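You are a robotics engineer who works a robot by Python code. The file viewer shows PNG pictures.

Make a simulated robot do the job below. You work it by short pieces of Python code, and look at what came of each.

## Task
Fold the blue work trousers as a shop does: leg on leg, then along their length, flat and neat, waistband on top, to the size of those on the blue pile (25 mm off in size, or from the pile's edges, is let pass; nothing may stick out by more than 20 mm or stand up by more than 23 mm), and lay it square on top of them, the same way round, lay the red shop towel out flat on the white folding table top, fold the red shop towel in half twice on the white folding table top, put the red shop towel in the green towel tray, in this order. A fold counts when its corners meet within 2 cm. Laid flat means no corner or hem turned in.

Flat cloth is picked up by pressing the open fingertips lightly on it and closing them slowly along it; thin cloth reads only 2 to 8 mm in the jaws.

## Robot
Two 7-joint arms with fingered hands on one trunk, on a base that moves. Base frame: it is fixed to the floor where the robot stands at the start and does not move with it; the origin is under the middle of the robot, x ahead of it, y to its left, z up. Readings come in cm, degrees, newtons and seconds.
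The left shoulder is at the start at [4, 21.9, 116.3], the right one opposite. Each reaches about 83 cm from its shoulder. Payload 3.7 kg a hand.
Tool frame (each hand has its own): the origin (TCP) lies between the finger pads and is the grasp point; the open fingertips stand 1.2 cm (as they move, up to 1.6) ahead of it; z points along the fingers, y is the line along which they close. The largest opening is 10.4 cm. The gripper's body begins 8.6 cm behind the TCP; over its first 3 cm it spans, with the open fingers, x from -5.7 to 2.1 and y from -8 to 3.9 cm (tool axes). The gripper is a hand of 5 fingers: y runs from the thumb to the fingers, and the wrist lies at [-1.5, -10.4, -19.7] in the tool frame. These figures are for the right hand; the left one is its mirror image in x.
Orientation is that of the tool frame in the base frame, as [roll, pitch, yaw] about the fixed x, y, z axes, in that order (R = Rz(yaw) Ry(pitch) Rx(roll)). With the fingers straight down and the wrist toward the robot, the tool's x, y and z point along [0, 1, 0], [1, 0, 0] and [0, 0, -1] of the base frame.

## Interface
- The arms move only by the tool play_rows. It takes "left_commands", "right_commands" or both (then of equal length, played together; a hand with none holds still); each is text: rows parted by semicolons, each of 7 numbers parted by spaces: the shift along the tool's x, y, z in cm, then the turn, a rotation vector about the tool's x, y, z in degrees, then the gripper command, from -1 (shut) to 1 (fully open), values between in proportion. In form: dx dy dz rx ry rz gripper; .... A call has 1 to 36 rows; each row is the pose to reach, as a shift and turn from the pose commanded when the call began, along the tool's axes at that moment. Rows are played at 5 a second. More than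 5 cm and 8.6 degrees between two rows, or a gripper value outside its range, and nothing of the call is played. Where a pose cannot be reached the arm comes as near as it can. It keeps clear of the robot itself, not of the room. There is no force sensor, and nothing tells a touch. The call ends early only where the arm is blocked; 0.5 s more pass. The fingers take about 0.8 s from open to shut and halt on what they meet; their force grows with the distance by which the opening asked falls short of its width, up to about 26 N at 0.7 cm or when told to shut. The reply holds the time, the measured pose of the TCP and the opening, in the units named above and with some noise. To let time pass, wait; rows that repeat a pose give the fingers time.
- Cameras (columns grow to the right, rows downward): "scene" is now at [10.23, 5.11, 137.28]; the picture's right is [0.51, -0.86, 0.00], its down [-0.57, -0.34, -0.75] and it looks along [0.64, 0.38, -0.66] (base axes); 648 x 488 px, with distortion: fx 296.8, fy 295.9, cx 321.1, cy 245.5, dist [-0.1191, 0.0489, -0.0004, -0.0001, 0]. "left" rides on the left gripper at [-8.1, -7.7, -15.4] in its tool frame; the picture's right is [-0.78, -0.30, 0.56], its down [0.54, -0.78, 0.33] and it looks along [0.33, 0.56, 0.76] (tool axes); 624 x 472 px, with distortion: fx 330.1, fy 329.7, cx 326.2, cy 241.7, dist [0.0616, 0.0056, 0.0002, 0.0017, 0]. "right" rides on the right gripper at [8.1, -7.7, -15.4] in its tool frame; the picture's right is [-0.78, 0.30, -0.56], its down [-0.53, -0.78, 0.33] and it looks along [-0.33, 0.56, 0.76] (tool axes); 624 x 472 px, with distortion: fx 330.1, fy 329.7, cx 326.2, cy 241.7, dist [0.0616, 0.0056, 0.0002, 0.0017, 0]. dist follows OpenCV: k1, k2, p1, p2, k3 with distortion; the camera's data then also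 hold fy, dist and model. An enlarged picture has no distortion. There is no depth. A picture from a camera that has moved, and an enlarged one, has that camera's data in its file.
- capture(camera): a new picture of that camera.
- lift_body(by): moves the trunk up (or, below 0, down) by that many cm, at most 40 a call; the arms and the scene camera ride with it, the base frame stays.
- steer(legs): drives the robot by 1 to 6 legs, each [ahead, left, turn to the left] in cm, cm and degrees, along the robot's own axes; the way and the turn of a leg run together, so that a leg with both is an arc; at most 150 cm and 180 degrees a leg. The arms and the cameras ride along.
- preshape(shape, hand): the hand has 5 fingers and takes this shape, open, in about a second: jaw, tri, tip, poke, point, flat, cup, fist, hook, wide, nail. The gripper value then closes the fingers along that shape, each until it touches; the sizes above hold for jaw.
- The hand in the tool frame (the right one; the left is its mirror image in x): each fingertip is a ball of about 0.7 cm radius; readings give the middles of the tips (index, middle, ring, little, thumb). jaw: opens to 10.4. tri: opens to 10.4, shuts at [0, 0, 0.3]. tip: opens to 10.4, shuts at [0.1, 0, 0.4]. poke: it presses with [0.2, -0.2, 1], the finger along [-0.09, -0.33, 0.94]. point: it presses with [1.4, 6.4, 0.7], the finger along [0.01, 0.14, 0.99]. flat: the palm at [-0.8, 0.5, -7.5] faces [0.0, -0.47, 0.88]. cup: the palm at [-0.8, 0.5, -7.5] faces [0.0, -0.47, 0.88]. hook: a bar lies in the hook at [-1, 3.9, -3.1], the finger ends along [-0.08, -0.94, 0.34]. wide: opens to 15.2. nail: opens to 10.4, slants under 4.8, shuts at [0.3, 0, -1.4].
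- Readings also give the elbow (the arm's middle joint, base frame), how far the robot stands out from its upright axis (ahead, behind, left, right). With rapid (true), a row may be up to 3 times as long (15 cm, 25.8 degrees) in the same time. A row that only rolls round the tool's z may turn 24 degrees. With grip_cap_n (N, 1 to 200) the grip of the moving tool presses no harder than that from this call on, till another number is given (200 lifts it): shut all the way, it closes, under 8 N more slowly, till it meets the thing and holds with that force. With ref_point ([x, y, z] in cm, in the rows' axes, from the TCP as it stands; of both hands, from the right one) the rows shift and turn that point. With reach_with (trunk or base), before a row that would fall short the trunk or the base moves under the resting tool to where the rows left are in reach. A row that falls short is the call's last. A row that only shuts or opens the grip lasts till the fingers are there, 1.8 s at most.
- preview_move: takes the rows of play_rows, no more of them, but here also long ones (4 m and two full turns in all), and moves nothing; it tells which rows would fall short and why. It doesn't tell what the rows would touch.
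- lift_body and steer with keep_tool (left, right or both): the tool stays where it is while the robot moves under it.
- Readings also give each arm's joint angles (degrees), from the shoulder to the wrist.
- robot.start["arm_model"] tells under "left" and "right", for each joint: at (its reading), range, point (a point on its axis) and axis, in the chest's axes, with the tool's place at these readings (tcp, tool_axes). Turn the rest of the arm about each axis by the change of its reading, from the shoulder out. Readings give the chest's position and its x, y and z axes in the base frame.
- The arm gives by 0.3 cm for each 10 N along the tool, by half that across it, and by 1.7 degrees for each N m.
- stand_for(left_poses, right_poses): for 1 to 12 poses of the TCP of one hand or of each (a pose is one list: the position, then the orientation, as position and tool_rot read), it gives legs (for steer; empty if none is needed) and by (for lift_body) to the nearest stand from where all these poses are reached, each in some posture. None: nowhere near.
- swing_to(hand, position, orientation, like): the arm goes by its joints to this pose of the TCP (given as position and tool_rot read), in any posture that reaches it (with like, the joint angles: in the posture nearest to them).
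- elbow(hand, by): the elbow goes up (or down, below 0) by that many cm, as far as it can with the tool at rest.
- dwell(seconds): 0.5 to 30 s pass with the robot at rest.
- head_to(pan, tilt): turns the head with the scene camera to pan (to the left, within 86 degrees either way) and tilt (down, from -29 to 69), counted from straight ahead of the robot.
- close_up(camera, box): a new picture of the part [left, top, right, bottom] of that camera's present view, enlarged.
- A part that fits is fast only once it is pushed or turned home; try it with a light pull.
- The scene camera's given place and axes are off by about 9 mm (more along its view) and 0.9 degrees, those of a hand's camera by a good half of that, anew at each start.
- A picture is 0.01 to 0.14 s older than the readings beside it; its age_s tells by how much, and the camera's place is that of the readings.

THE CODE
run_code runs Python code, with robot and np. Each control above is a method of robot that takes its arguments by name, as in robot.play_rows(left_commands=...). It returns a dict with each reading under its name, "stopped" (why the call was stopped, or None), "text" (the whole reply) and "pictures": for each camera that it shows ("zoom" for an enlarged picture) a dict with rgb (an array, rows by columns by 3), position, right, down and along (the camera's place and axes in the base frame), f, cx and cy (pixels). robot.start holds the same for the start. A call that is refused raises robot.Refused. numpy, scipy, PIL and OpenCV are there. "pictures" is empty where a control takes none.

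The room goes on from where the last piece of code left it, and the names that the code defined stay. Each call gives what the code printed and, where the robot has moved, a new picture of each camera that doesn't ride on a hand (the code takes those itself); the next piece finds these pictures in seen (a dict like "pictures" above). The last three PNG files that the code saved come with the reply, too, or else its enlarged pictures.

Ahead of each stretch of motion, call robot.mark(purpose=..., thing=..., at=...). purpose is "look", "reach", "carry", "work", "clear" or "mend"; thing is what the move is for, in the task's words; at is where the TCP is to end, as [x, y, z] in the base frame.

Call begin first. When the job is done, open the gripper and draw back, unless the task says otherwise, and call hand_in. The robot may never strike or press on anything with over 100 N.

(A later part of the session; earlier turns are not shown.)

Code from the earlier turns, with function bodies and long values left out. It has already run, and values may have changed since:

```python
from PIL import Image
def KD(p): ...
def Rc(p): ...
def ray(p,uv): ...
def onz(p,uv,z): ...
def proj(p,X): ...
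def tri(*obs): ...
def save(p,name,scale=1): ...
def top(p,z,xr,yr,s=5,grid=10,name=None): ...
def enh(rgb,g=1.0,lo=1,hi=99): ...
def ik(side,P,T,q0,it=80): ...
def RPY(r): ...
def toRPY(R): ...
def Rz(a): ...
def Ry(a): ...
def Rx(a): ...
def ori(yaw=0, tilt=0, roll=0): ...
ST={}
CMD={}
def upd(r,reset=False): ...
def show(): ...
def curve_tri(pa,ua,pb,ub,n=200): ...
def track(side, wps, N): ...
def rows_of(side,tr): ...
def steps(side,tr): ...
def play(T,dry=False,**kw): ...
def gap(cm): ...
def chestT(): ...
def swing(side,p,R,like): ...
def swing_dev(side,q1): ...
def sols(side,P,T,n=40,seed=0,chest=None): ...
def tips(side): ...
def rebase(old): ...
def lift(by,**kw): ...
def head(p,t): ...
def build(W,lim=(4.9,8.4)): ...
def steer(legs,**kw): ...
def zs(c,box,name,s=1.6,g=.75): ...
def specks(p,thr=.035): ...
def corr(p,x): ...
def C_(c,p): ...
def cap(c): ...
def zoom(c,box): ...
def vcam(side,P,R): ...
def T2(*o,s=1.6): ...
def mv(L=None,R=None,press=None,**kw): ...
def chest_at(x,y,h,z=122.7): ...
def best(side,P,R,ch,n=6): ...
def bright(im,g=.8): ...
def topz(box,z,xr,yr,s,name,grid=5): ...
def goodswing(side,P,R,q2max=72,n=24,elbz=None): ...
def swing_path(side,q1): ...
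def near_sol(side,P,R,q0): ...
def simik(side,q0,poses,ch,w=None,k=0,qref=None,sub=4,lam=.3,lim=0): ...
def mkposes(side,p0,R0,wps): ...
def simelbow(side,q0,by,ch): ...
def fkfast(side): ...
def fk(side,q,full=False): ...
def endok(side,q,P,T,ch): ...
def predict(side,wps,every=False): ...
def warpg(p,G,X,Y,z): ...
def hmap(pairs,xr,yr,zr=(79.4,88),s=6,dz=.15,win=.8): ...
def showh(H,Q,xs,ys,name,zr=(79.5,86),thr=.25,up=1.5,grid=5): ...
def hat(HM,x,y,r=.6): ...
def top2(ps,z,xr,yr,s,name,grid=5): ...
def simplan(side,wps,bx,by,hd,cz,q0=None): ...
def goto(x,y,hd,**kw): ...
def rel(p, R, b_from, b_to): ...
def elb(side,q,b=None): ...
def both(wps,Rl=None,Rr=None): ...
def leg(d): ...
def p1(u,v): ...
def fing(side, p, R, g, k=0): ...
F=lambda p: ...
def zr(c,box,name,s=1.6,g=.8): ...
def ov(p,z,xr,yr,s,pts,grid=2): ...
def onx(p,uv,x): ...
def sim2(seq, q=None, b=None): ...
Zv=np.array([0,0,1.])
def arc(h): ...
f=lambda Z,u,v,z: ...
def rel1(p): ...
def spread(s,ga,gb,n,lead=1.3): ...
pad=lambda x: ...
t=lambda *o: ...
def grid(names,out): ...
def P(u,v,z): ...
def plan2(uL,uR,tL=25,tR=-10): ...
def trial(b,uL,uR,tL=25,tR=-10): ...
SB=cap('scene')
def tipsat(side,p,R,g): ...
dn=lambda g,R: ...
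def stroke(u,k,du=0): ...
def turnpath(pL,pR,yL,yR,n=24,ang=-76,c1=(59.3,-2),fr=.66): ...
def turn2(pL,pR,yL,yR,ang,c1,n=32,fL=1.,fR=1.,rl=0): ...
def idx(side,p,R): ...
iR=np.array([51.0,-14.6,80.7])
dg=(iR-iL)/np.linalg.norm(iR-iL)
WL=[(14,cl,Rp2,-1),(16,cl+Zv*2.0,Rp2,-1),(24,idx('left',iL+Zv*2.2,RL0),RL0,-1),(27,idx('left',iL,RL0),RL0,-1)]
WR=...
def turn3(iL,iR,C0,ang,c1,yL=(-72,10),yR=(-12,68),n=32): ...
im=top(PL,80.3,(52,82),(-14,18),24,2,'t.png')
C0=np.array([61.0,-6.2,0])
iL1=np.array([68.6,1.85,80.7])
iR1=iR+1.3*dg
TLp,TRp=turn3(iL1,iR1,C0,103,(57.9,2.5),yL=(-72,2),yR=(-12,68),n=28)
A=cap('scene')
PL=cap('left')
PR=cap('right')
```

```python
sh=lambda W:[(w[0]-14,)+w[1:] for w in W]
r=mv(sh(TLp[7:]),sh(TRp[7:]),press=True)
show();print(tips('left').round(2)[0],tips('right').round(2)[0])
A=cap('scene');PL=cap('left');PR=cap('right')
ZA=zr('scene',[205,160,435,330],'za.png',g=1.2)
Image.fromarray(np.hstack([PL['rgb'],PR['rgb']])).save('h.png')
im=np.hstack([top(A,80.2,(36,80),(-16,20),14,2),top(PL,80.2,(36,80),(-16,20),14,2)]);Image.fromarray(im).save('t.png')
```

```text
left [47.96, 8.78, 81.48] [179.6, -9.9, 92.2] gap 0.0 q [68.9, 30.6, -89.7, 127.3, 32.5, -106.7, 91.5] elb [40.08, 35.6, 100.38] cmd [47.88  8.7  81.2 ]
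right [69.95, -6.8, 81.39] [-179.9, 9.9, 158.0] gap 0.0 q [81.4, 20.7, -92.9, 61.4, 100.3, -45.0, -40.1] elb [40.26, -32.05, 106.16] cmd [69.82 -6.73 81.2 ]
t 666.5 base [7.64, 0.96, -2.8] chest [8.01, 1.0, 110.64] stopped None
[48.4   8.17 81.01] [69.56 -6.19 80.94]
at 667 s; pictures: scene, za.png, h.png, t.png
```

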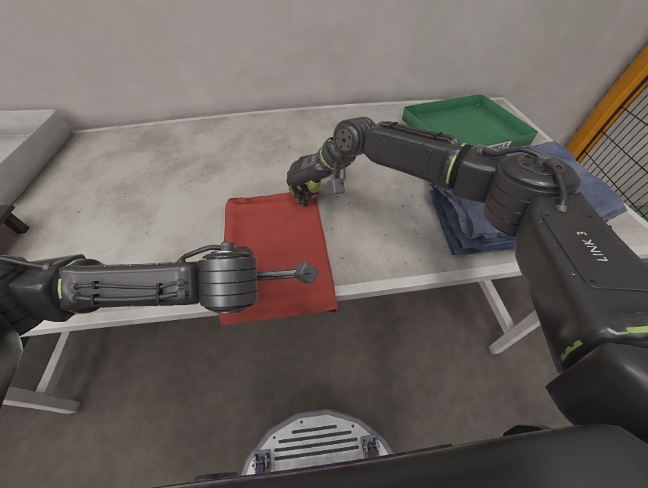

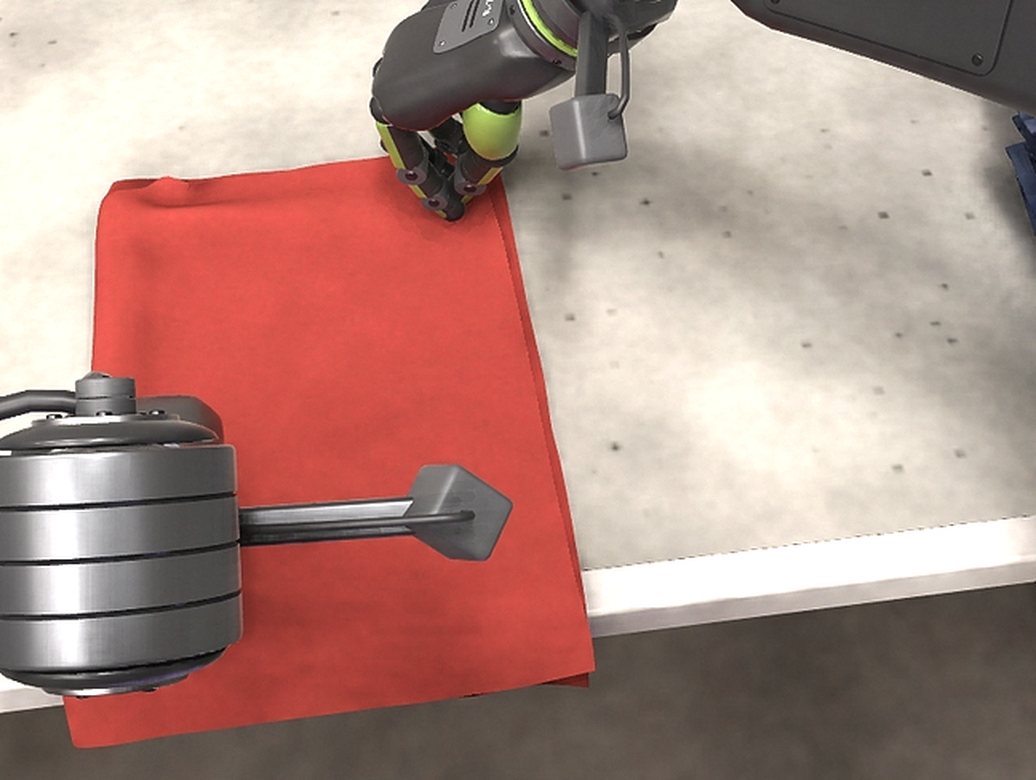

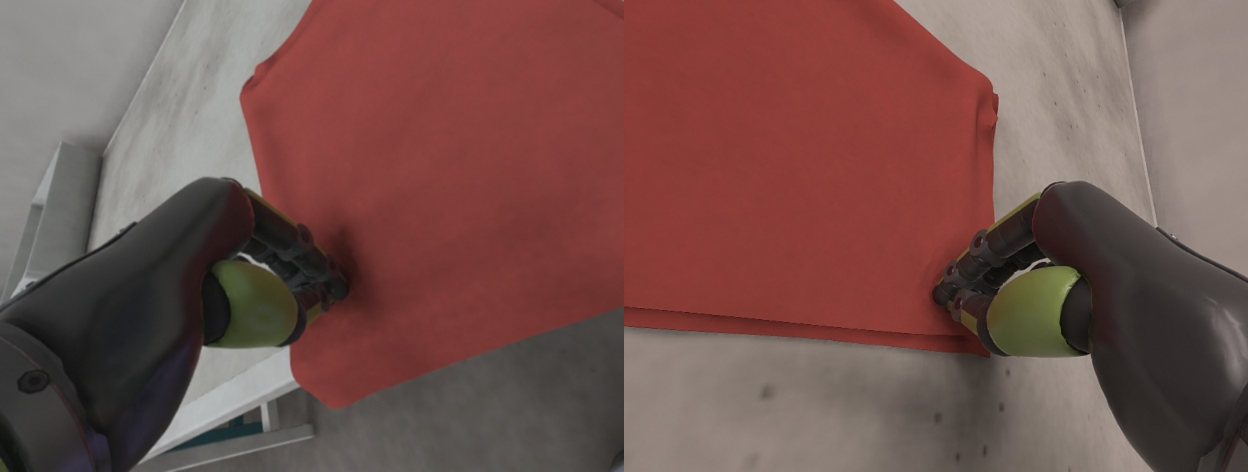

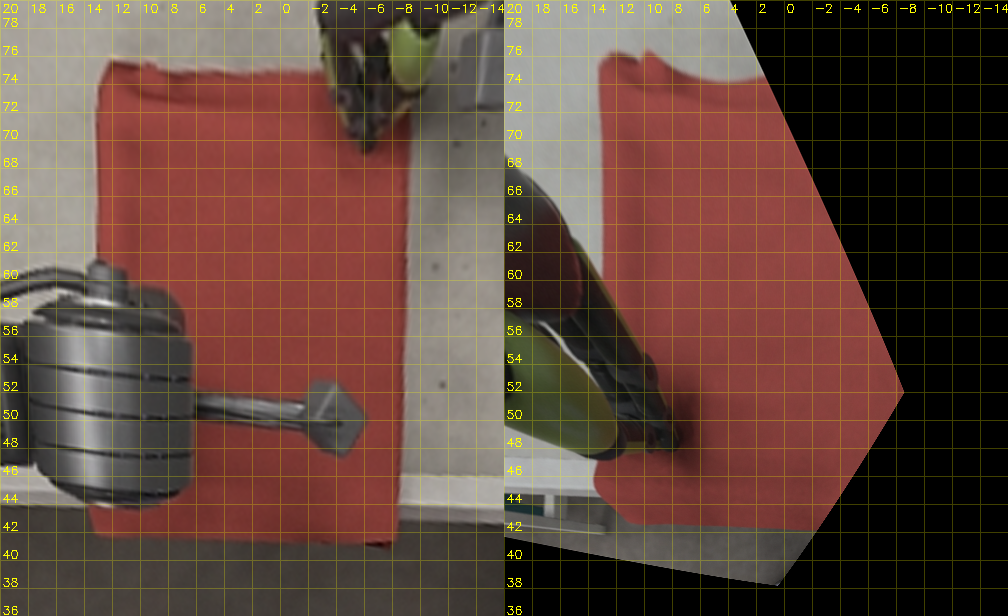

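```python
print('near-left',t((ZA,(75/1.6,747/1.6)),(PL,(335,409))))
def planG(T,ph=16):
    out=[]
    for y,s in((11,-1),(-5.3,1)):
        xe=44.5+.036*y;R=ori(-2,T,s*ph)
        W=[(4,[xe+2,y+(-s)*2,88],None,None)] if s<0 else [(4,[66,-9,88],None,None)]
        W+=[(18,[xe-6,y,86],R,None),(22,[xe-5,y,78.5],R,None),(25,[xe-.2,y,79.6],R,None),(28,[xe-1.4,y,80.6],R,None),(36,[xe+5,y,89],ori(-2,T-15,s*ph),None),(42,[xe+10,y,92],ori(-2,T-28,s*ph),None)]
        out.append(W)
    return out
for T in(45,55):
    WL,WR=planG(T)
    for b in([-3,2,-2,110.5],[-3,2,-2,118],[-3,2,-2,103],[-9,2,-2,110.5],[-9,2,-2,103]):
        o=[]
        for s,W in(('left',WL),('right',WR)):
            e,m,qq,Q=simplan(s,W,*b);o.append((round(e,1),int(m.min()),int(m.argmin()),Q[-18].round().astype(int).tolist(),elb(s,Q[-18],b).tolist()))
        print(T,b);print('   ',o[0]);print('   ',o[1])
```

```text
near-left (array([43.3 , 14.08, 76.7 ]), [0.12, 0.12])
45 [-3, 2, -2, 110.5]
    (0.0, 4, 3, [50, 49, -100, 120, -45, -67, 119], [19.7, 45.5, 96.1])
    (0.0, 8, 3, [27, 38, -73, 117, -46, -60, 98], [12.4, -38.6, 87.4])
45 [-3, 2, -2, 118]
    (0.0, 11, 5, [45, 43, -104, 106, -54, -67, 129], [19.7, 43.2, 100.6])
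    (0.0, 16, 3, [3, 24, -47, 104, -64, -36, 97], [2.8, -32.1, 88.6])
45 [-3, 2, -2, 103]
    (3.5, 0, 3, [58, 54, -93, 135, -28, -70, 106], [20.0, 47.4, 92.3])
    (0.6, 0, 3, [50, 42, -86, 132, -30, -76, 97], [18.9, -40.6, 87.0])
45 [-9, 2, -2, 110.5]
    (0.0, 10, 5, [51, 48, -90, 115, -36, -58, 114], [14.5, 45.1, 96.5])
    (134.2, 0, 0, [-66, -23, -147, 2, -164, -115, 172], [-32.0, -6.0, 100.3])
45 [-9, 2, -2, 103]
    (0.0, 6, 3, [64, 51, -83, 124, -9, -59, 98], [16.3, 46.2, 93.9])
    (114.3, 0, 0, [-66, -23, -147, 2, -164, -115, 172], [-32.0, -6.0, 92.8])
55 [-3, 2, -2, 110.5]
    (0.0, 5, 3, [49, 46, -105, 114, -59, -73, 125], [20.0, 44.5, 95.0])
    (0.0, 13, 3, [11, 32, -58, 113, -68, -47, 101], [6.2, -35.9, 83.4])
55 [-3, 2, -2, 118]
    (0.0, 11, 5, [44, 40, -108, 99, -66, -75, 136], [20.0, 41.8, 99.3])
    (0.0, 4, 1, [-17, -16, -3, 98, -64, 17, 56], [-6.2, -11.1, 88.4])
55 [-3, 2, -2, 103]
    (2.3, 0, 3, [56, 53, -98, 132, -45, -73, 112], [19.9, 46.9, 91.3])
    (0.0, 2, 3, [35, 41, -77, 128, -49, -68, 95], [14.7, -39.9, 82.4])
55 [-9, 2, -2, 110.5]
    (0.0, 10, 5, [49, 46, -94, 111, -53, -63, 123], [14.4, 44.4, 95.3])
    (134.2, 0, 0, [-66, -23, -147, 2, -164, -115, 172], [-32.0, -6.0, 100.3])
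55 [-9, 2, -2, 103]
    (0.0, 7, 3, [60, 51, -87, 122, -28, -60, 107], [15.7, 46.1, 92.6])
    (30.2, 0, 1, [31, 32, -56, 120, -32, -55, 79], [9.3, -36.3, 79.9])
at 667 s; pictures: none, as the robot has not moved
```

```python
def stage(T,bx,cz,bx2=16,ph=16,yy=(11,-5.3),TE=-12,verbose=True):
    b0=np.array((*ST['robot x, y, heading'],ST['chest position'][2]));b1=np.array([bx,2,-2,cz]);b2=np.array([bx2,2,-2,cz])
    res=[]
    for side,y,s in(('left',yy[0],-1),('right',yy[1],1)):
        xe=44.5+.036*y;R=ori(-2,T,s*ph);p0=np.array(ST[side+'_position'])
        pre,Rpre=rel(np.array([xe-5,y,88+cz-b0[3]]),R,b1,b0)
        W1=[(4,p0+Zv*5,None,None),(18,pre,Rpre,None)]
        e1,m1,q1,Q1=simplan(side,W1,*b0)
        W2=[(6,[xe-4.5,y,77.5],R,None),(9,[xe-.3,y,78.0],R,None),(13,[xe-1.4,y,80.6],R,None),(21,[xe+5,y,89],ori(-2,T-15,s*ph),None)]
        e2,m2,q2,Q2=simplan(side,W2,*b1,Q1[-1])
        W3=[(10,[72,y,83],ori(-2,TE,s*ph),None),(15,[78,y,84],ori(-2,0,s*ph),None)]
        e3,m3,q3,Q3=simplan(side,W3,*b2,Q2[-1])
        print(' ',side,[round(e,1) for e in(e1,e2,e3)],[(int(m.min()),int(m.argmin())) for m in(m1,m2,m3)],Q2[12].round().astype(int),elb(side,Q2[12],b1),Q3[9].round().astype(int))
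for T in(45,55):
    for bx,cz in((-3,110.6),(-3,117),(-8,110.6),(-8,116),(-12,110.6)):
        print(T,bx,cz);stage(T,bx,cz)
```

```text
45 -3 110.6
  left [0.0, 0.0, 0.0] [(1, 3), (6, 3), (20, 3)] [  55   49 -106  123  -44  -72  120] [20.7 45.6 97.6] [  89   38 -103   91   74  -52   67]
  right [0.0, 0.0, 0.0] [(7, 3), (8, 3), (23, 3)] [ 29  39 -76 121 -45 -63  99] [ 12.9 -39.2  88.3] [ 63  25 -64  86  52 -76  60]
45 -3 117
  left [3.1, 0.0, 0.0] [(0, 3), (1, 3), (26, 3)] [  47   44 -106  108  -54  -69  129] [ 20.   43.4 100.1] [  85   35 -109   86   70  -43   70]
  right [0.0, 0.0, 0.0] [(0, 3), (1, 3), (29, 3)] [ 34  36 -90 105 -55 -64 117] [ 15.1 -37.8  94.9] [ 68  27 -82  82  56 -60  66]
45 -8 110.6
  left [0.0, 0.0, 0.0] [(4, 5), (13, 3), (31, 3)] [ 55  48 -99 115 -41 -63 120] [16.3 44.9 97.3] [  89   38 -102   91   74  -52   67]
  right [0.0, 0.0, 0.0] [(15, 3), (16, 3), (33, 3)] [ 31  36 -70 113 -41 -56  97] [  9.3 -37.8  88. ] [ 64  25 -64  86  52 -76  60]
45 -8 116
  left [0.0, 0.0, 0.0] [(3, 3), (8, 3), (35, 3)] [ 47  43 -98 104 -50 -61 127] [15.5 43.2 99.4] [  85   36 -106   87   70  -45   69]
  right [0.0, 0.0, 0.0] [(9, 3), (11, 3), (38, 3)] [ 35  34 -82 102 -50 -57 113] [ 10.6 -37.1  93.7] [ 67  27 -78  83  55 -63  65]
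45 -12 110.6
  left [0.0, 0.0, 0.0] [(4, 5), (20, 3), (40, 3)] [ 55  45 -94 108 -39 -56 120] [13.  44.  96.9] [  89   38 -102   91   74  -52   67]
  right [0.0, 0.0, 0.0] [(22, 3), (23, 3), (39, 5)] [ 32  32 -66 106 -38 -50  95] [  6.5 -36.3  87.6] [ 63  25 -64  86  52 -76  60]
55 -3 110.6
  left [0.0, 0.0, 0.0] [(1, 3), (10, 3), (20, 3)] [  55   46 -113  118  -57  -79  126] [21.5 44.3 96.8] [  94   36 -110   91   77  -47   68]
  right [0.0, 0.0, 0.0] [(12, 3), (13, 3), (22, 3)] [ 15  35 -65 115 -66 -53 102] [  7.9 -37.3  84.8] [ 57  22 -54  86  46 -81  55]
55 -3 117
  left [2.8, 0.0, 0.0] [(0, 3), (2, 3), (27, 3)] [  47   39 -113  100  -64  -78  136] [21.1 41.5 99.2] [  91   33 -118   86   73  -38   72]
  right [0.0, 0.0, 0.0] [(3, 3), (4, 3), (29, 3)] [ 24  33 -81  98 -74 -61 122] [ 11.3 -36.4  91.8] [ 61  26 -72  82  51 -65  61]
55 -8 110.6
  left [0.0, 0.0, 0.0] [(4, 5), (17, 3), (30, 3)] [  55   45 -106  110  -55  -70  128] [16.9 43.8 96.6] [  94   37 -109   91   77  -48   68]
  right [0.0, 0.0, 0.0] [(19, 3), (20, 3), (32, 3)] [ 16  30 -57 108 -63 -45 100] [  4.  -35.   83.7] [ 57  22 -53  86  46 -81  55]
55 -8 116
  left [0.0, 0.0, 0.0] [(2, 3), (11, 3), (33, 2)] [  48   40 -105   98  -62  -69  135] [16.3 41.8 98.8] [  90   34 -114   87   73  -41   71]
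  right [0.0, 0.0, 0.0] [(12, 3), (14, 3), (38, 3)] [ 23  31 -70  96 -72 -51 119] [  6.6 -35.2  90.2] [ 60  25 -68  83  50 -68  60]
55 -12 110.6
  left [0.0, 0.0, 0.0] [(4, 5), (24, 3), (37, 2)] [  55   43 -101  103  -54  -63  130] [13.5 43.  96.3] [  94   37 -109   91   77  -48   68]
  right [0.0, 0.0, 0.0] [(25, 3), (27, 3), (33, 5)] [ 17  25 -50 101 -62 -37  98] [  1.  -32.4  82.8] [ 57  21 -52  86  45 -82  55]
at 667 s; pictures: none, as the robot has not moved
```

```python
T=52;ph=16;yL,yR=11.0,-5.3
xe=lambda y:44.5+.036*y
RGL=ori(-2,T,-ph);RGR=ori(-2,T,ph)
b0=np.array((*ST['robot x, y, heading'],ST['chest position'][2]));b1=np.array([-5,2,-2,b0[3]])
cl,Rl=CMD['left'];cr,Rr=CMD['right'];f=np.array([1.5,0,0])
preL,RpL=rel(np.array([xe(yL)-2.0,yL,86.5]),RGL,b1,b0);preR,RpR=rel(np.array([xe(yR)-2.0,yR,86.5]),RGR,b1,b0)
WL=[(4,cl+f,Rl,-1),(5,cl+f,Rl,-1),(8,cl+f+[1.5,1,4],ori(0,6,4),-1),(20,preL,RpL,gap(4.6))]
WR=[(4,cr+f,Rr,-1),(5,cr+f,Rr,-1),(8,cr+f+[-1,-1.5,5],ori(62,4,-5),-1),(15,[61,-11,89.5],ori(25,28,8),gap(3)),(22,preR,RpR,gap(4.6))]
q=sim2([('arm',WL,WR)])
mv(WL,WR,dry=True)
```

```text
left 0.0 8 [ 54  51 -99 127 -46 -71 115] q2max 51.0 elb [31.3 44.9 97.9]
right 0.0 18 [ 27  38 -68 124 -47 -61  92] q2max 53.0 elb [ 22.5 -40.   87.7]
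{'left': (np.float64(2.03), np.float64(5.66)), 'right': (np.float64(2.35), np.float64(6.89))} 22
every row is in reach
left fingertips at the last pose, as now bent (base frame): [[55.9, 8.5, 86.7], [56.5, 10.3, 86.5], [56.6, 12.0, 86.0], [56.0, 13.7, 86.8], [56.0, 9.4, 86.8]]
right fingertips at the last pose, as now bent (base frame): [[55.3, -6.3, 86.7], [55.5, -8.1, 86.5], [55.3, -9.7, 86.1], [54.8, -11.5, 86.7], [55.1, -7.2, 86.8]]
at 667 s; pictures: scene
```

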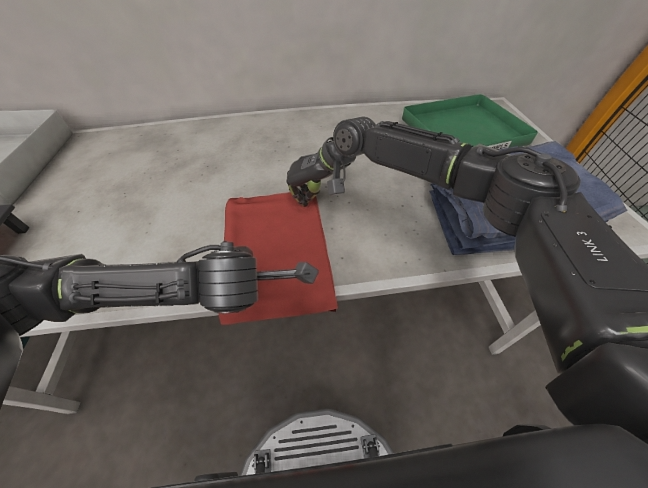

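```python
robot.mark(purpose='reach',thing='short edge of the red shop towel',at=[xe(yL)-2,yL,86.5])
r=mv(WL,WR)
r=goto(-5,2,-2)
show();print(tips('left').round(1),tips('right').round(1))
A=cap('scene');PL=cap('left');PR=cap('right')
ZA=zr('scene',[215,140,395,290],'za.png',g=1.1)
Image.fromarray(np.hstack([PL['rgb'],PR['rgb']])).save('h.png')
```

```text
left [43.29, 11.08, 86.47] [127.0, 10.0, 75.2] gap 4.59 q [55.8, 51.4, -99.7, 127.5, -45.3, -71.1, 114.7] elb [18.87, 46.63, 97.9] cmd [43.22 10.95 86.55]
right [42.71, -5.48, 86.55] [126.9, -9.6, 100.7] gap 4.54 q [30.2, 39.3, -70.7, 125.2, -46.0, -62.4, 93.3] elb [11.67, -38.95, 88.44] cmd [42.68 -5.28 86.54]
t 674.2 base [-4.7, 1.93, -2.0] chest [-4.39, 1.83, 110.39] stopped None
[[45.3 10.4 88.7]
 [45.7 12.  88.5]
 [45.9 13.6 88.4]
 [45.5 15.5 89. ]
 [41.6 11.1 83.8]] [[44.8 -4.9 88.7]
 [45.  -6.6 88.4]
 [45.1 -8.3 88.5]
 [44.6 -9.9 89.1]
 [41.1 -5.4 84.1]]
at 674 s; pictures: scene, za.png, h.png
```

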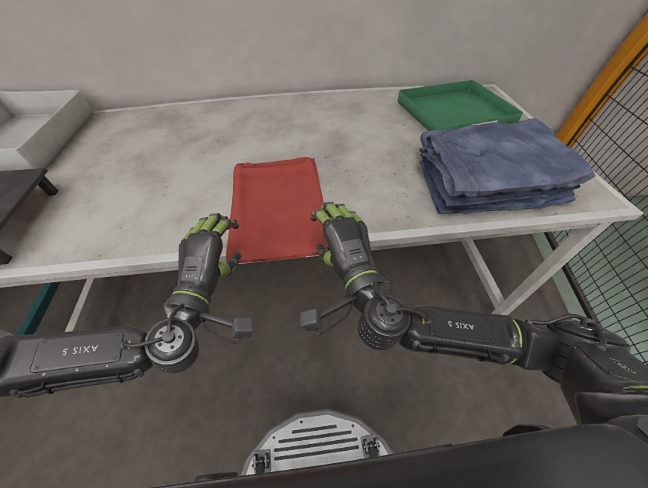

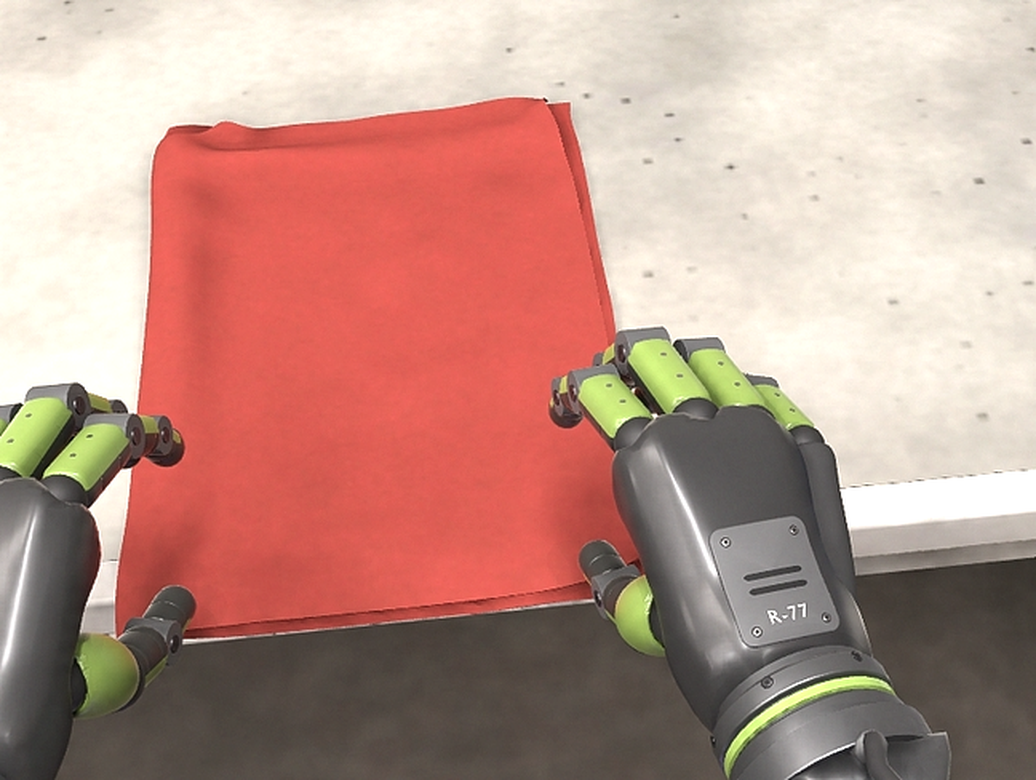

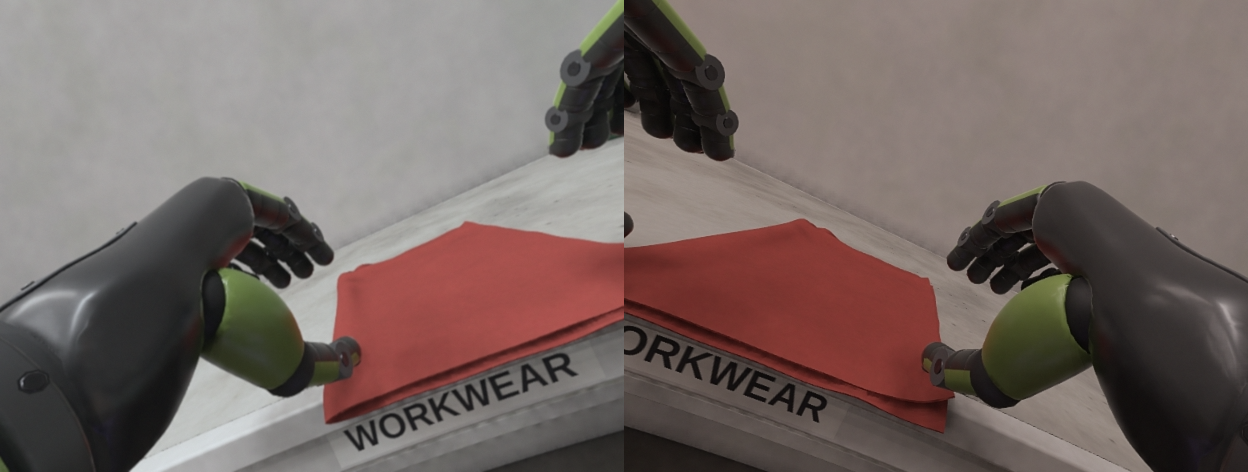

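```python
ZL=zr('left',[300,330,480,470],'zl.png',g=1.0)
ZR=zr('right',[180,330,360,470],'zr.png',g=1.0)
print(PL['position'],PR['position'])
im=np.hstack([top(A,80.2,(36,80),(-16,20),14,2)]);Image.fromarray(im).save('t.png')
```

```text
[24.73  8.16 90.7 ] [24.28 -1.   90.64]
at 674 s; pictures: zl.png, zr.png, t.png
```

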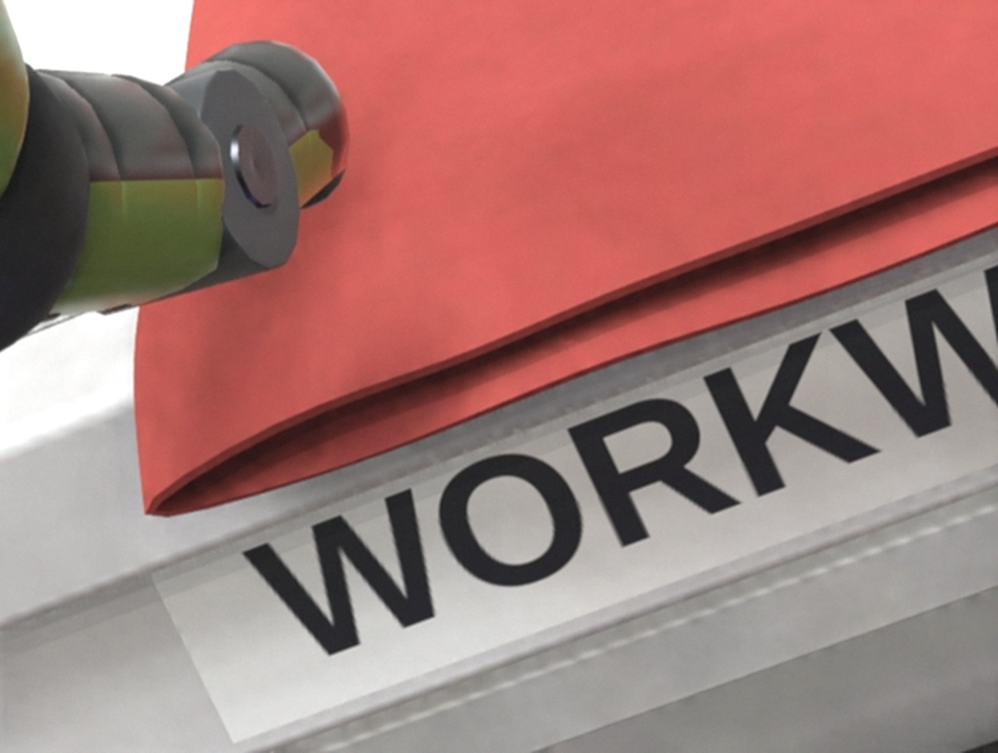

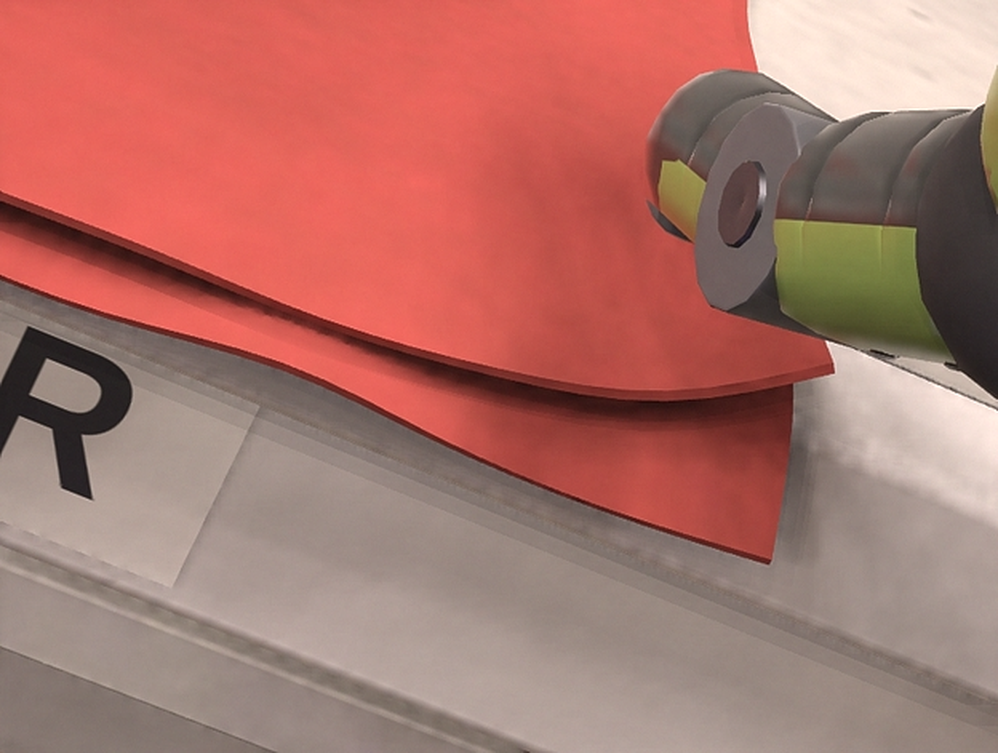

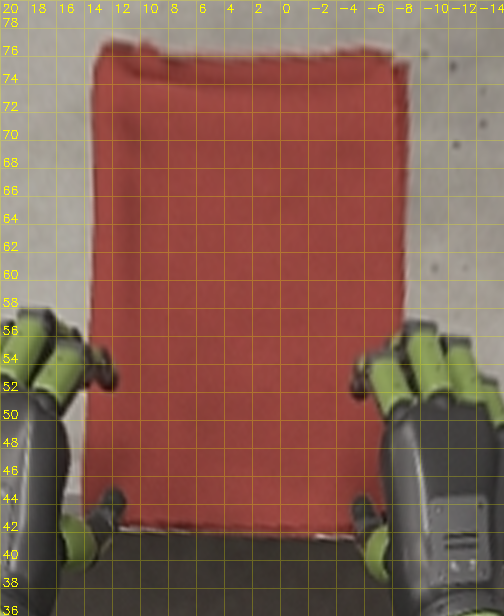

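```python
def online(Z,uv,Z2,l1,l2,s=1.6):
    d=ray(Z,(uv[0]/s,uv[1]/s))[0];o=np.array(Z['position'],float)
    a=ray(Z2,(l1[0]/s,l1[1]/s))[0];b=ray(Z2,(l2[0]/s,l2[1]/s))[0];n=np.cross(a,b);o2=np.array(Z2['position'],float)
    return (o+d*((o2-o)@n)/(d@n)).round(2)
for nm,Z,pts in(('L',ZL,((150,513),(400,445),(800,300))),('R',ZR,((400,415),(600,505),(768,562)))):
    print(nm,'bottom',[online(Z,p,ZA,(185,637),(590,598)) for p in pts])
for nm,Z,pts in(('L',ZL,((400,380),(800,225))),('R',ZR,((400,350),(620,395),(833,370)))):
    print(nm,'flap',[online(Z,p,ZA,(185,627),(585,582)) for p in pts])
# table top edge and lower edge of the rim, on the plane x=xe
def onxe(Z,uv,s=1.6):
    d=ray(Z,(uv[0]/s,uv[1]/s))[0];o=np.array(Z['position'],float);n=np.array([1,-.036,0]);return (o+d*((44.5-o@n)/(d@n))).round(2)
print('rim top',onxe(ZL,(60,430)),onxe(ZR,(900,490)),'rim bottom',onxe(ZL,(60,603)),onxe(ZR,(900,655)))
```

```text
L bottom [array([42.74, 13.98, 79.92]), array([42.98, 11.34, 79.42]), array([42.87,  6.95, 79.3 ])]
R bottom [array([42.19, -4.  , 79.53]), array([42.18, -6.29, 79.4 ]), array([41.93, -8.1 , 79.62])]
L flap [array([43.02, 11.05, 80.06]), array([42.96,  6.63, 79.98])]
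R flap [array([42.83, -3.8 , 79.8 ]), array([42.2 , -5.97, 80.56]), array([40.85, -7.38, 82.32])]
rim top [45.05 15.26 79.9 ] [ 44.14 -10.04  79.63] rim bottom [45.08 16.19 77.92] [ 44.11 -10.95  77.78]
at 674 s; pictures: none, as the robot has not moved
```

```python
off={s:np.array(ST[s+'_position'])-tips(s)[4] for s in('left','right')};print(off)
def scoop(side,y,R):
    e=xe(y);o=np.array([1.65,0,2.57])
    return [(4,np.array([e-3.6,y,80.3])+o,R,None),(6,np.array([e-3.3,y,77.9])+o,R,None),(9,np.array([e-1.15,y,77.8])+o,R,None),(13,np.array([e-1.1,y,80.5])+o,R,None),(16,np.array([e-.45,y,81.0])+o,R,None)]
WL=scoop('left',11.3,RGL);WR=scoop('right',-5.4,RGR)
robot.mark(purpose='reach',thing='short edge of the red shop towel',at=list(WL[-1][1]))
sim2([('arm',WL,WR)])
r=mv(WL,WR)
show();print(tips('left').round(1),tips('right').round(1))
ZL=zr('left',[280,230,480,430],'zl.png',1.4,g=1.0)
ZR=zr('right',[150,230,350,430],'zr.png',1.4,g=1.0)
ZA=zr('scene',[215,140,395,290],'za.png',g=1.1)
```

```text
{'left': array([1.73, 0.01, 2.65]), 'right': array([ 1.59, -0.1 ,  2.5 ])}
left 0.0 17 [  55   49 -100  118  -48  -67  121] q2max 51.0 elb [19.2 45.4 97.5]
right 0.0 19 [ 31  37 -71 116 -49 -58  99] q2max 39.0 elb [ 12.4 -38.4  88. ]
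left [46.07, 11.21, 83.47] [127.0, 10.0, 75.2] gap 4.59 q [54.1, 49.1, -98.7, 118.7, -47.8, -66.5, 119.6] elb [18.9, 45.71, 97.0] cmd [46.11 11.3  83.57]
right [45.33, -5.29, 83.62] [126.9, -9.7, 100.8] gap 4.56 q [30.6, 37.1, -70.8, 116.4, -49.0, -57.7, 98.8] elb [12.2, -38.18, 87.98] cmd [45.51 -5.4  83.57]
t 677.9 base [-4.69, 1.94, -2.0] chest [-4.38, 1.83, 110.39] stopped None
[[48.1 10.5 85.7]
 [48.4 12.1 85.5]
 [48.7 13.7 85.4]
 [48.3 15.6 86. ]
 [44.3 11.2 80.8]] [[47.4 -4.7 85.7]
 [47.7 -6.4 85.5]
 [47.7 -8.1 85.6]
 [47.2 -9.7 86.2]
 [43.7 -5.2 81.1]]
at 678 s; pictures: scene, zl.png, zr.png, za.png
```

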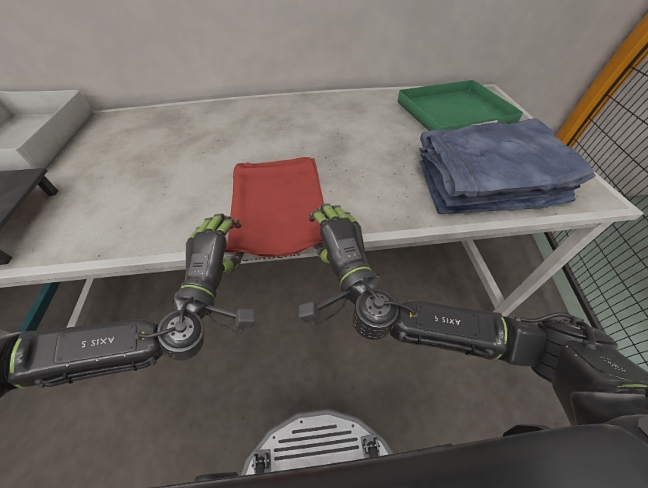

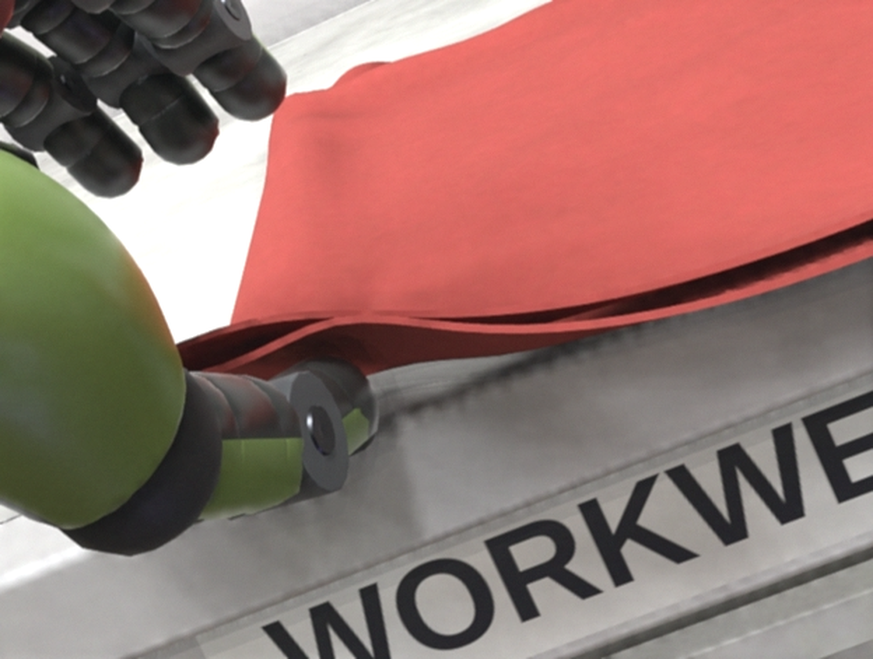

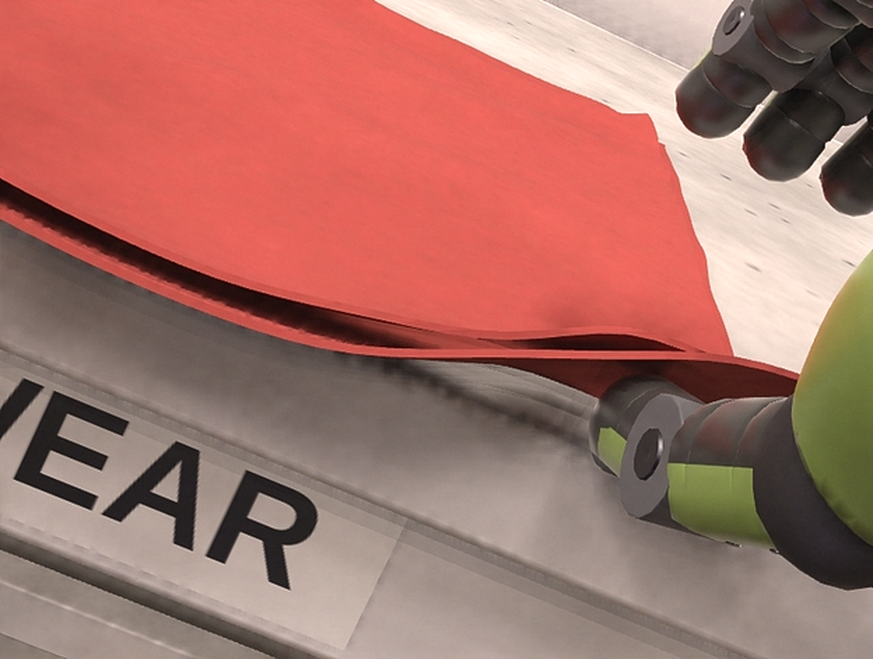

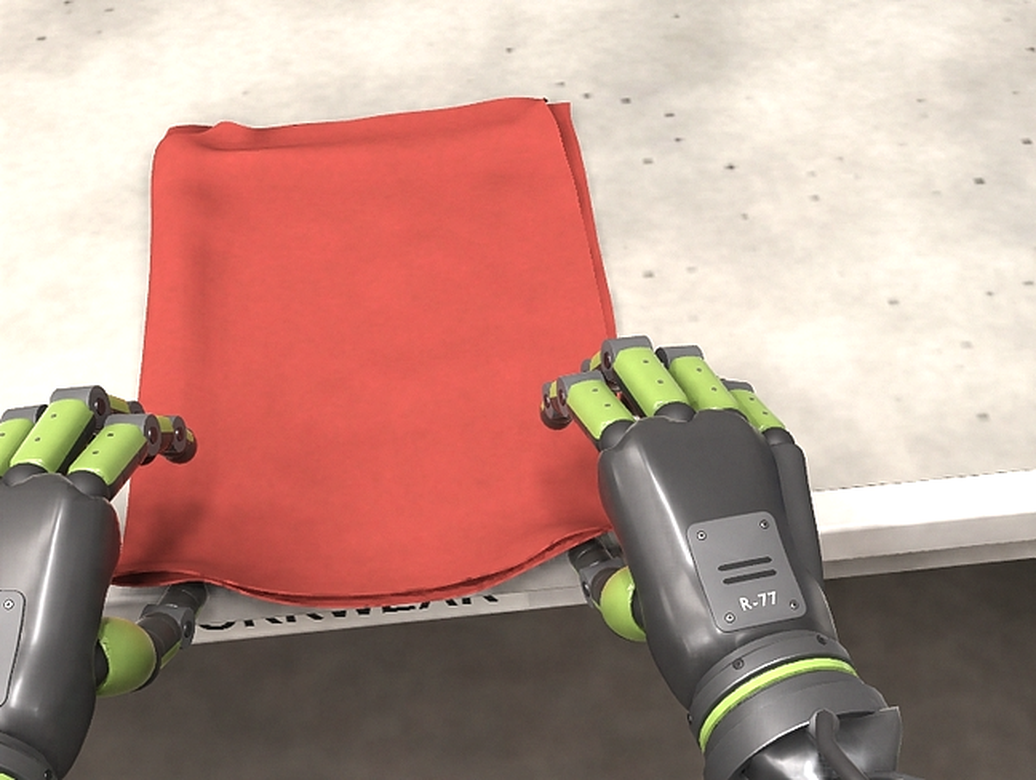

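```python
def closeabout(side,R,dx,dz):
    c=CMD[side][0].copy();yv=R[:,1];W=[]
    for k in range(1,10):
        g=4.6-3.5*k/9;a=min(1,k/6)
        W.append((k,c+[dx*a,0,dz*a]-yv*(4.6-g)/2,R,gap(g)))
    return W
r=mv(closeabout('left',RGL,1.0,.25),closeabout('right',RGR,1.0,.05))
print(tips('left').round(1),tips('right').round(1))
ZL=zr('left',[280,230,440,390],'zl.png',1.2,g=1.0)
ZR=zr('right',[190,230,350,390],'zr.png',1.2,g=1.0)
ZA=zr('scene',[215,200,355,290],'za.png',g=1.1)
```

```text
[[46.9 10.6 83.3]
 [47.3 12.3 82.9]
 [47.6 13.9 82.9]
 [47.1 15.8 83.6]
 [45.5 11.3 81.1]] [[46.3 -4.7 82.9]
 [46.6 -6.4 82.8]
 [46.5 -8.2 82.5]
 [46.  -9.8 83.1]
 [45.1 -5.3 81.8]]
at 681 s; pictures: scene, zl.png, zr.png, za.png
```

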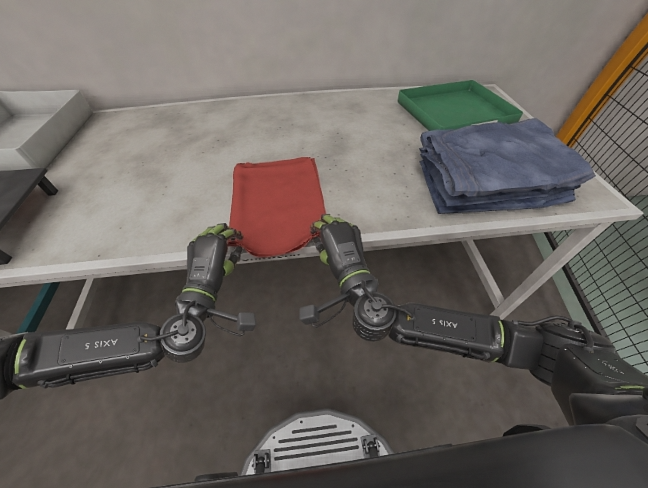

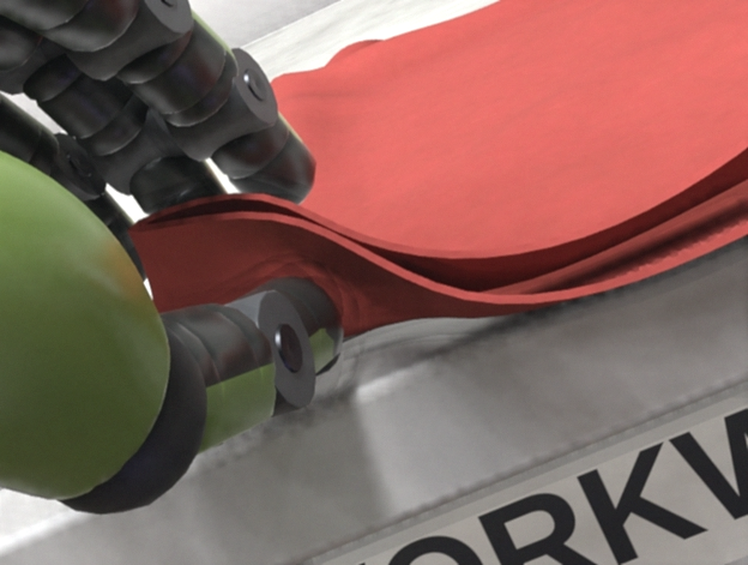

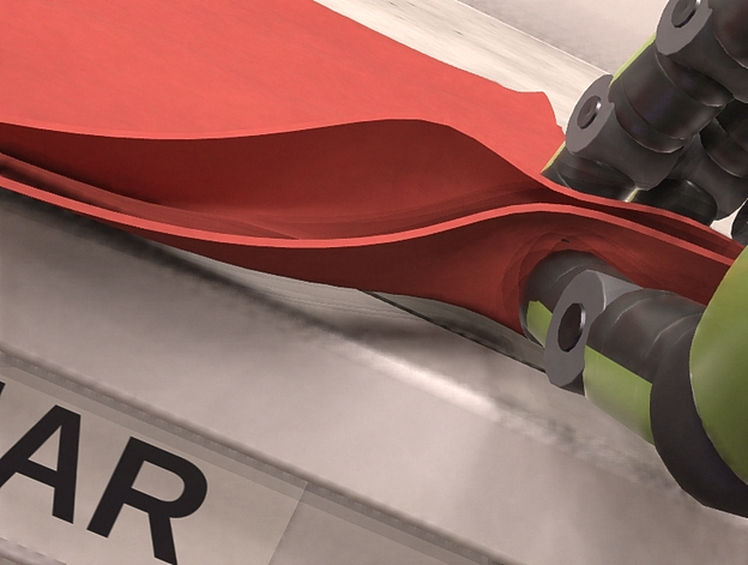

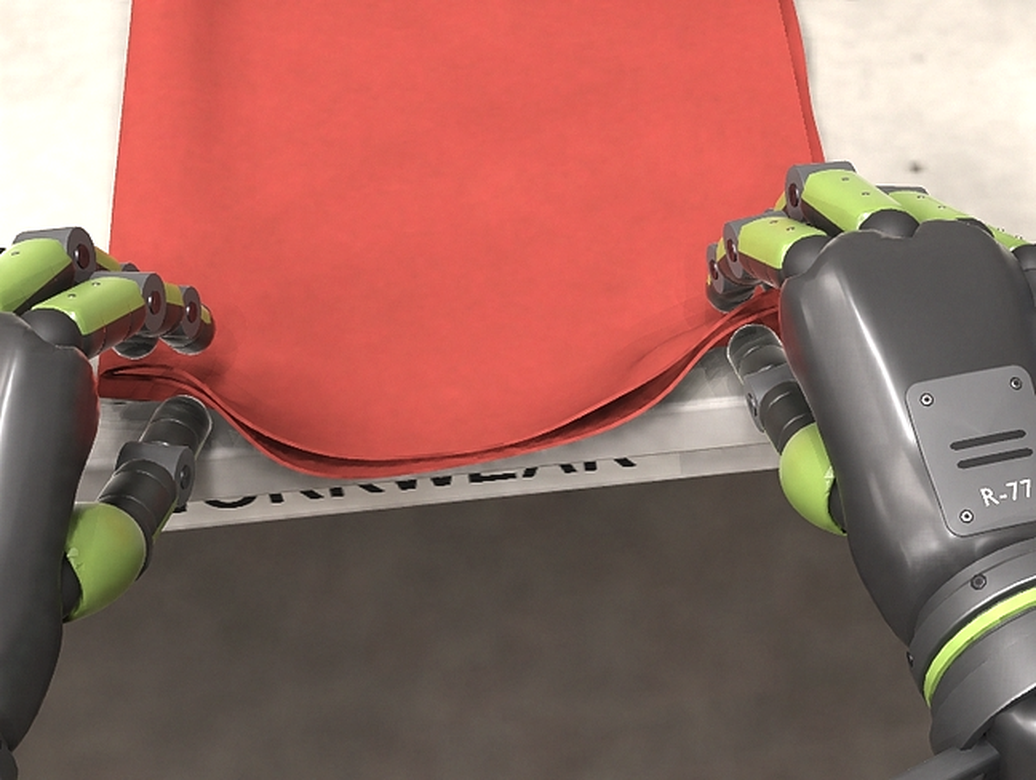

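```python
cl=CMD['left'][0].copy();cr=CMD['right'][0].copy()
r=mv([(1,cl,RGL,-1),(3,cl,RGL,-1)],[(1,cr,RGR,-1),(3,cr,RGR,-1)],grip_cap_n=5)
print(ST['left_finger_gap'],ST['right_finger_gap'],cl,cr)
robot.mark(purpose='work',thing='second fold of the red shop towel',at=[74,11,83])
r=mv([(8,[51.0,11.75,88.0],ori(-2,36,-ph),-1)],[(8,[50.4,-5.9,88.0],ori(-2,36,ph),-1)])
show()
A=cap('scene');PL=cap('left');PR=cap('right')
Image.fromarray(np.hstack([PL['rgb'],PR['rgb']])).save('h.png')
ZA=zr('scene',[205,140,365,270],'za.png',g=1.1)
```

```text
0.01 0.53 [46.03 11.34 82.44] [45.43 -5.36 82.24]
left [50.91, 11.8, 87.8] [142.7, 12.6, 78.2] gap 0.01 q [71.8, 50.7, -95.8, 119.1, -9.2, -56.2, 106.7] elb [21.67, 46.32, 103.32] cmd [51.   11.75 88.  ]
right [50.46, -6.01, 87.75] [143.0, -13.2, 97.5] gap 0.47 q [47.3, 36.9, -66.6, 116.3, -8.2, -61.1, 83.1] elb [18.08, -38.45, 92.71] cmd [50.4 -5.9 88. ]
t 684.5 base [-4.69, 1.94, -2.0] chest [-4.29, 2.01, 110.28] stopped None
at 685 s; pictures: scene, h.png, za.png
```

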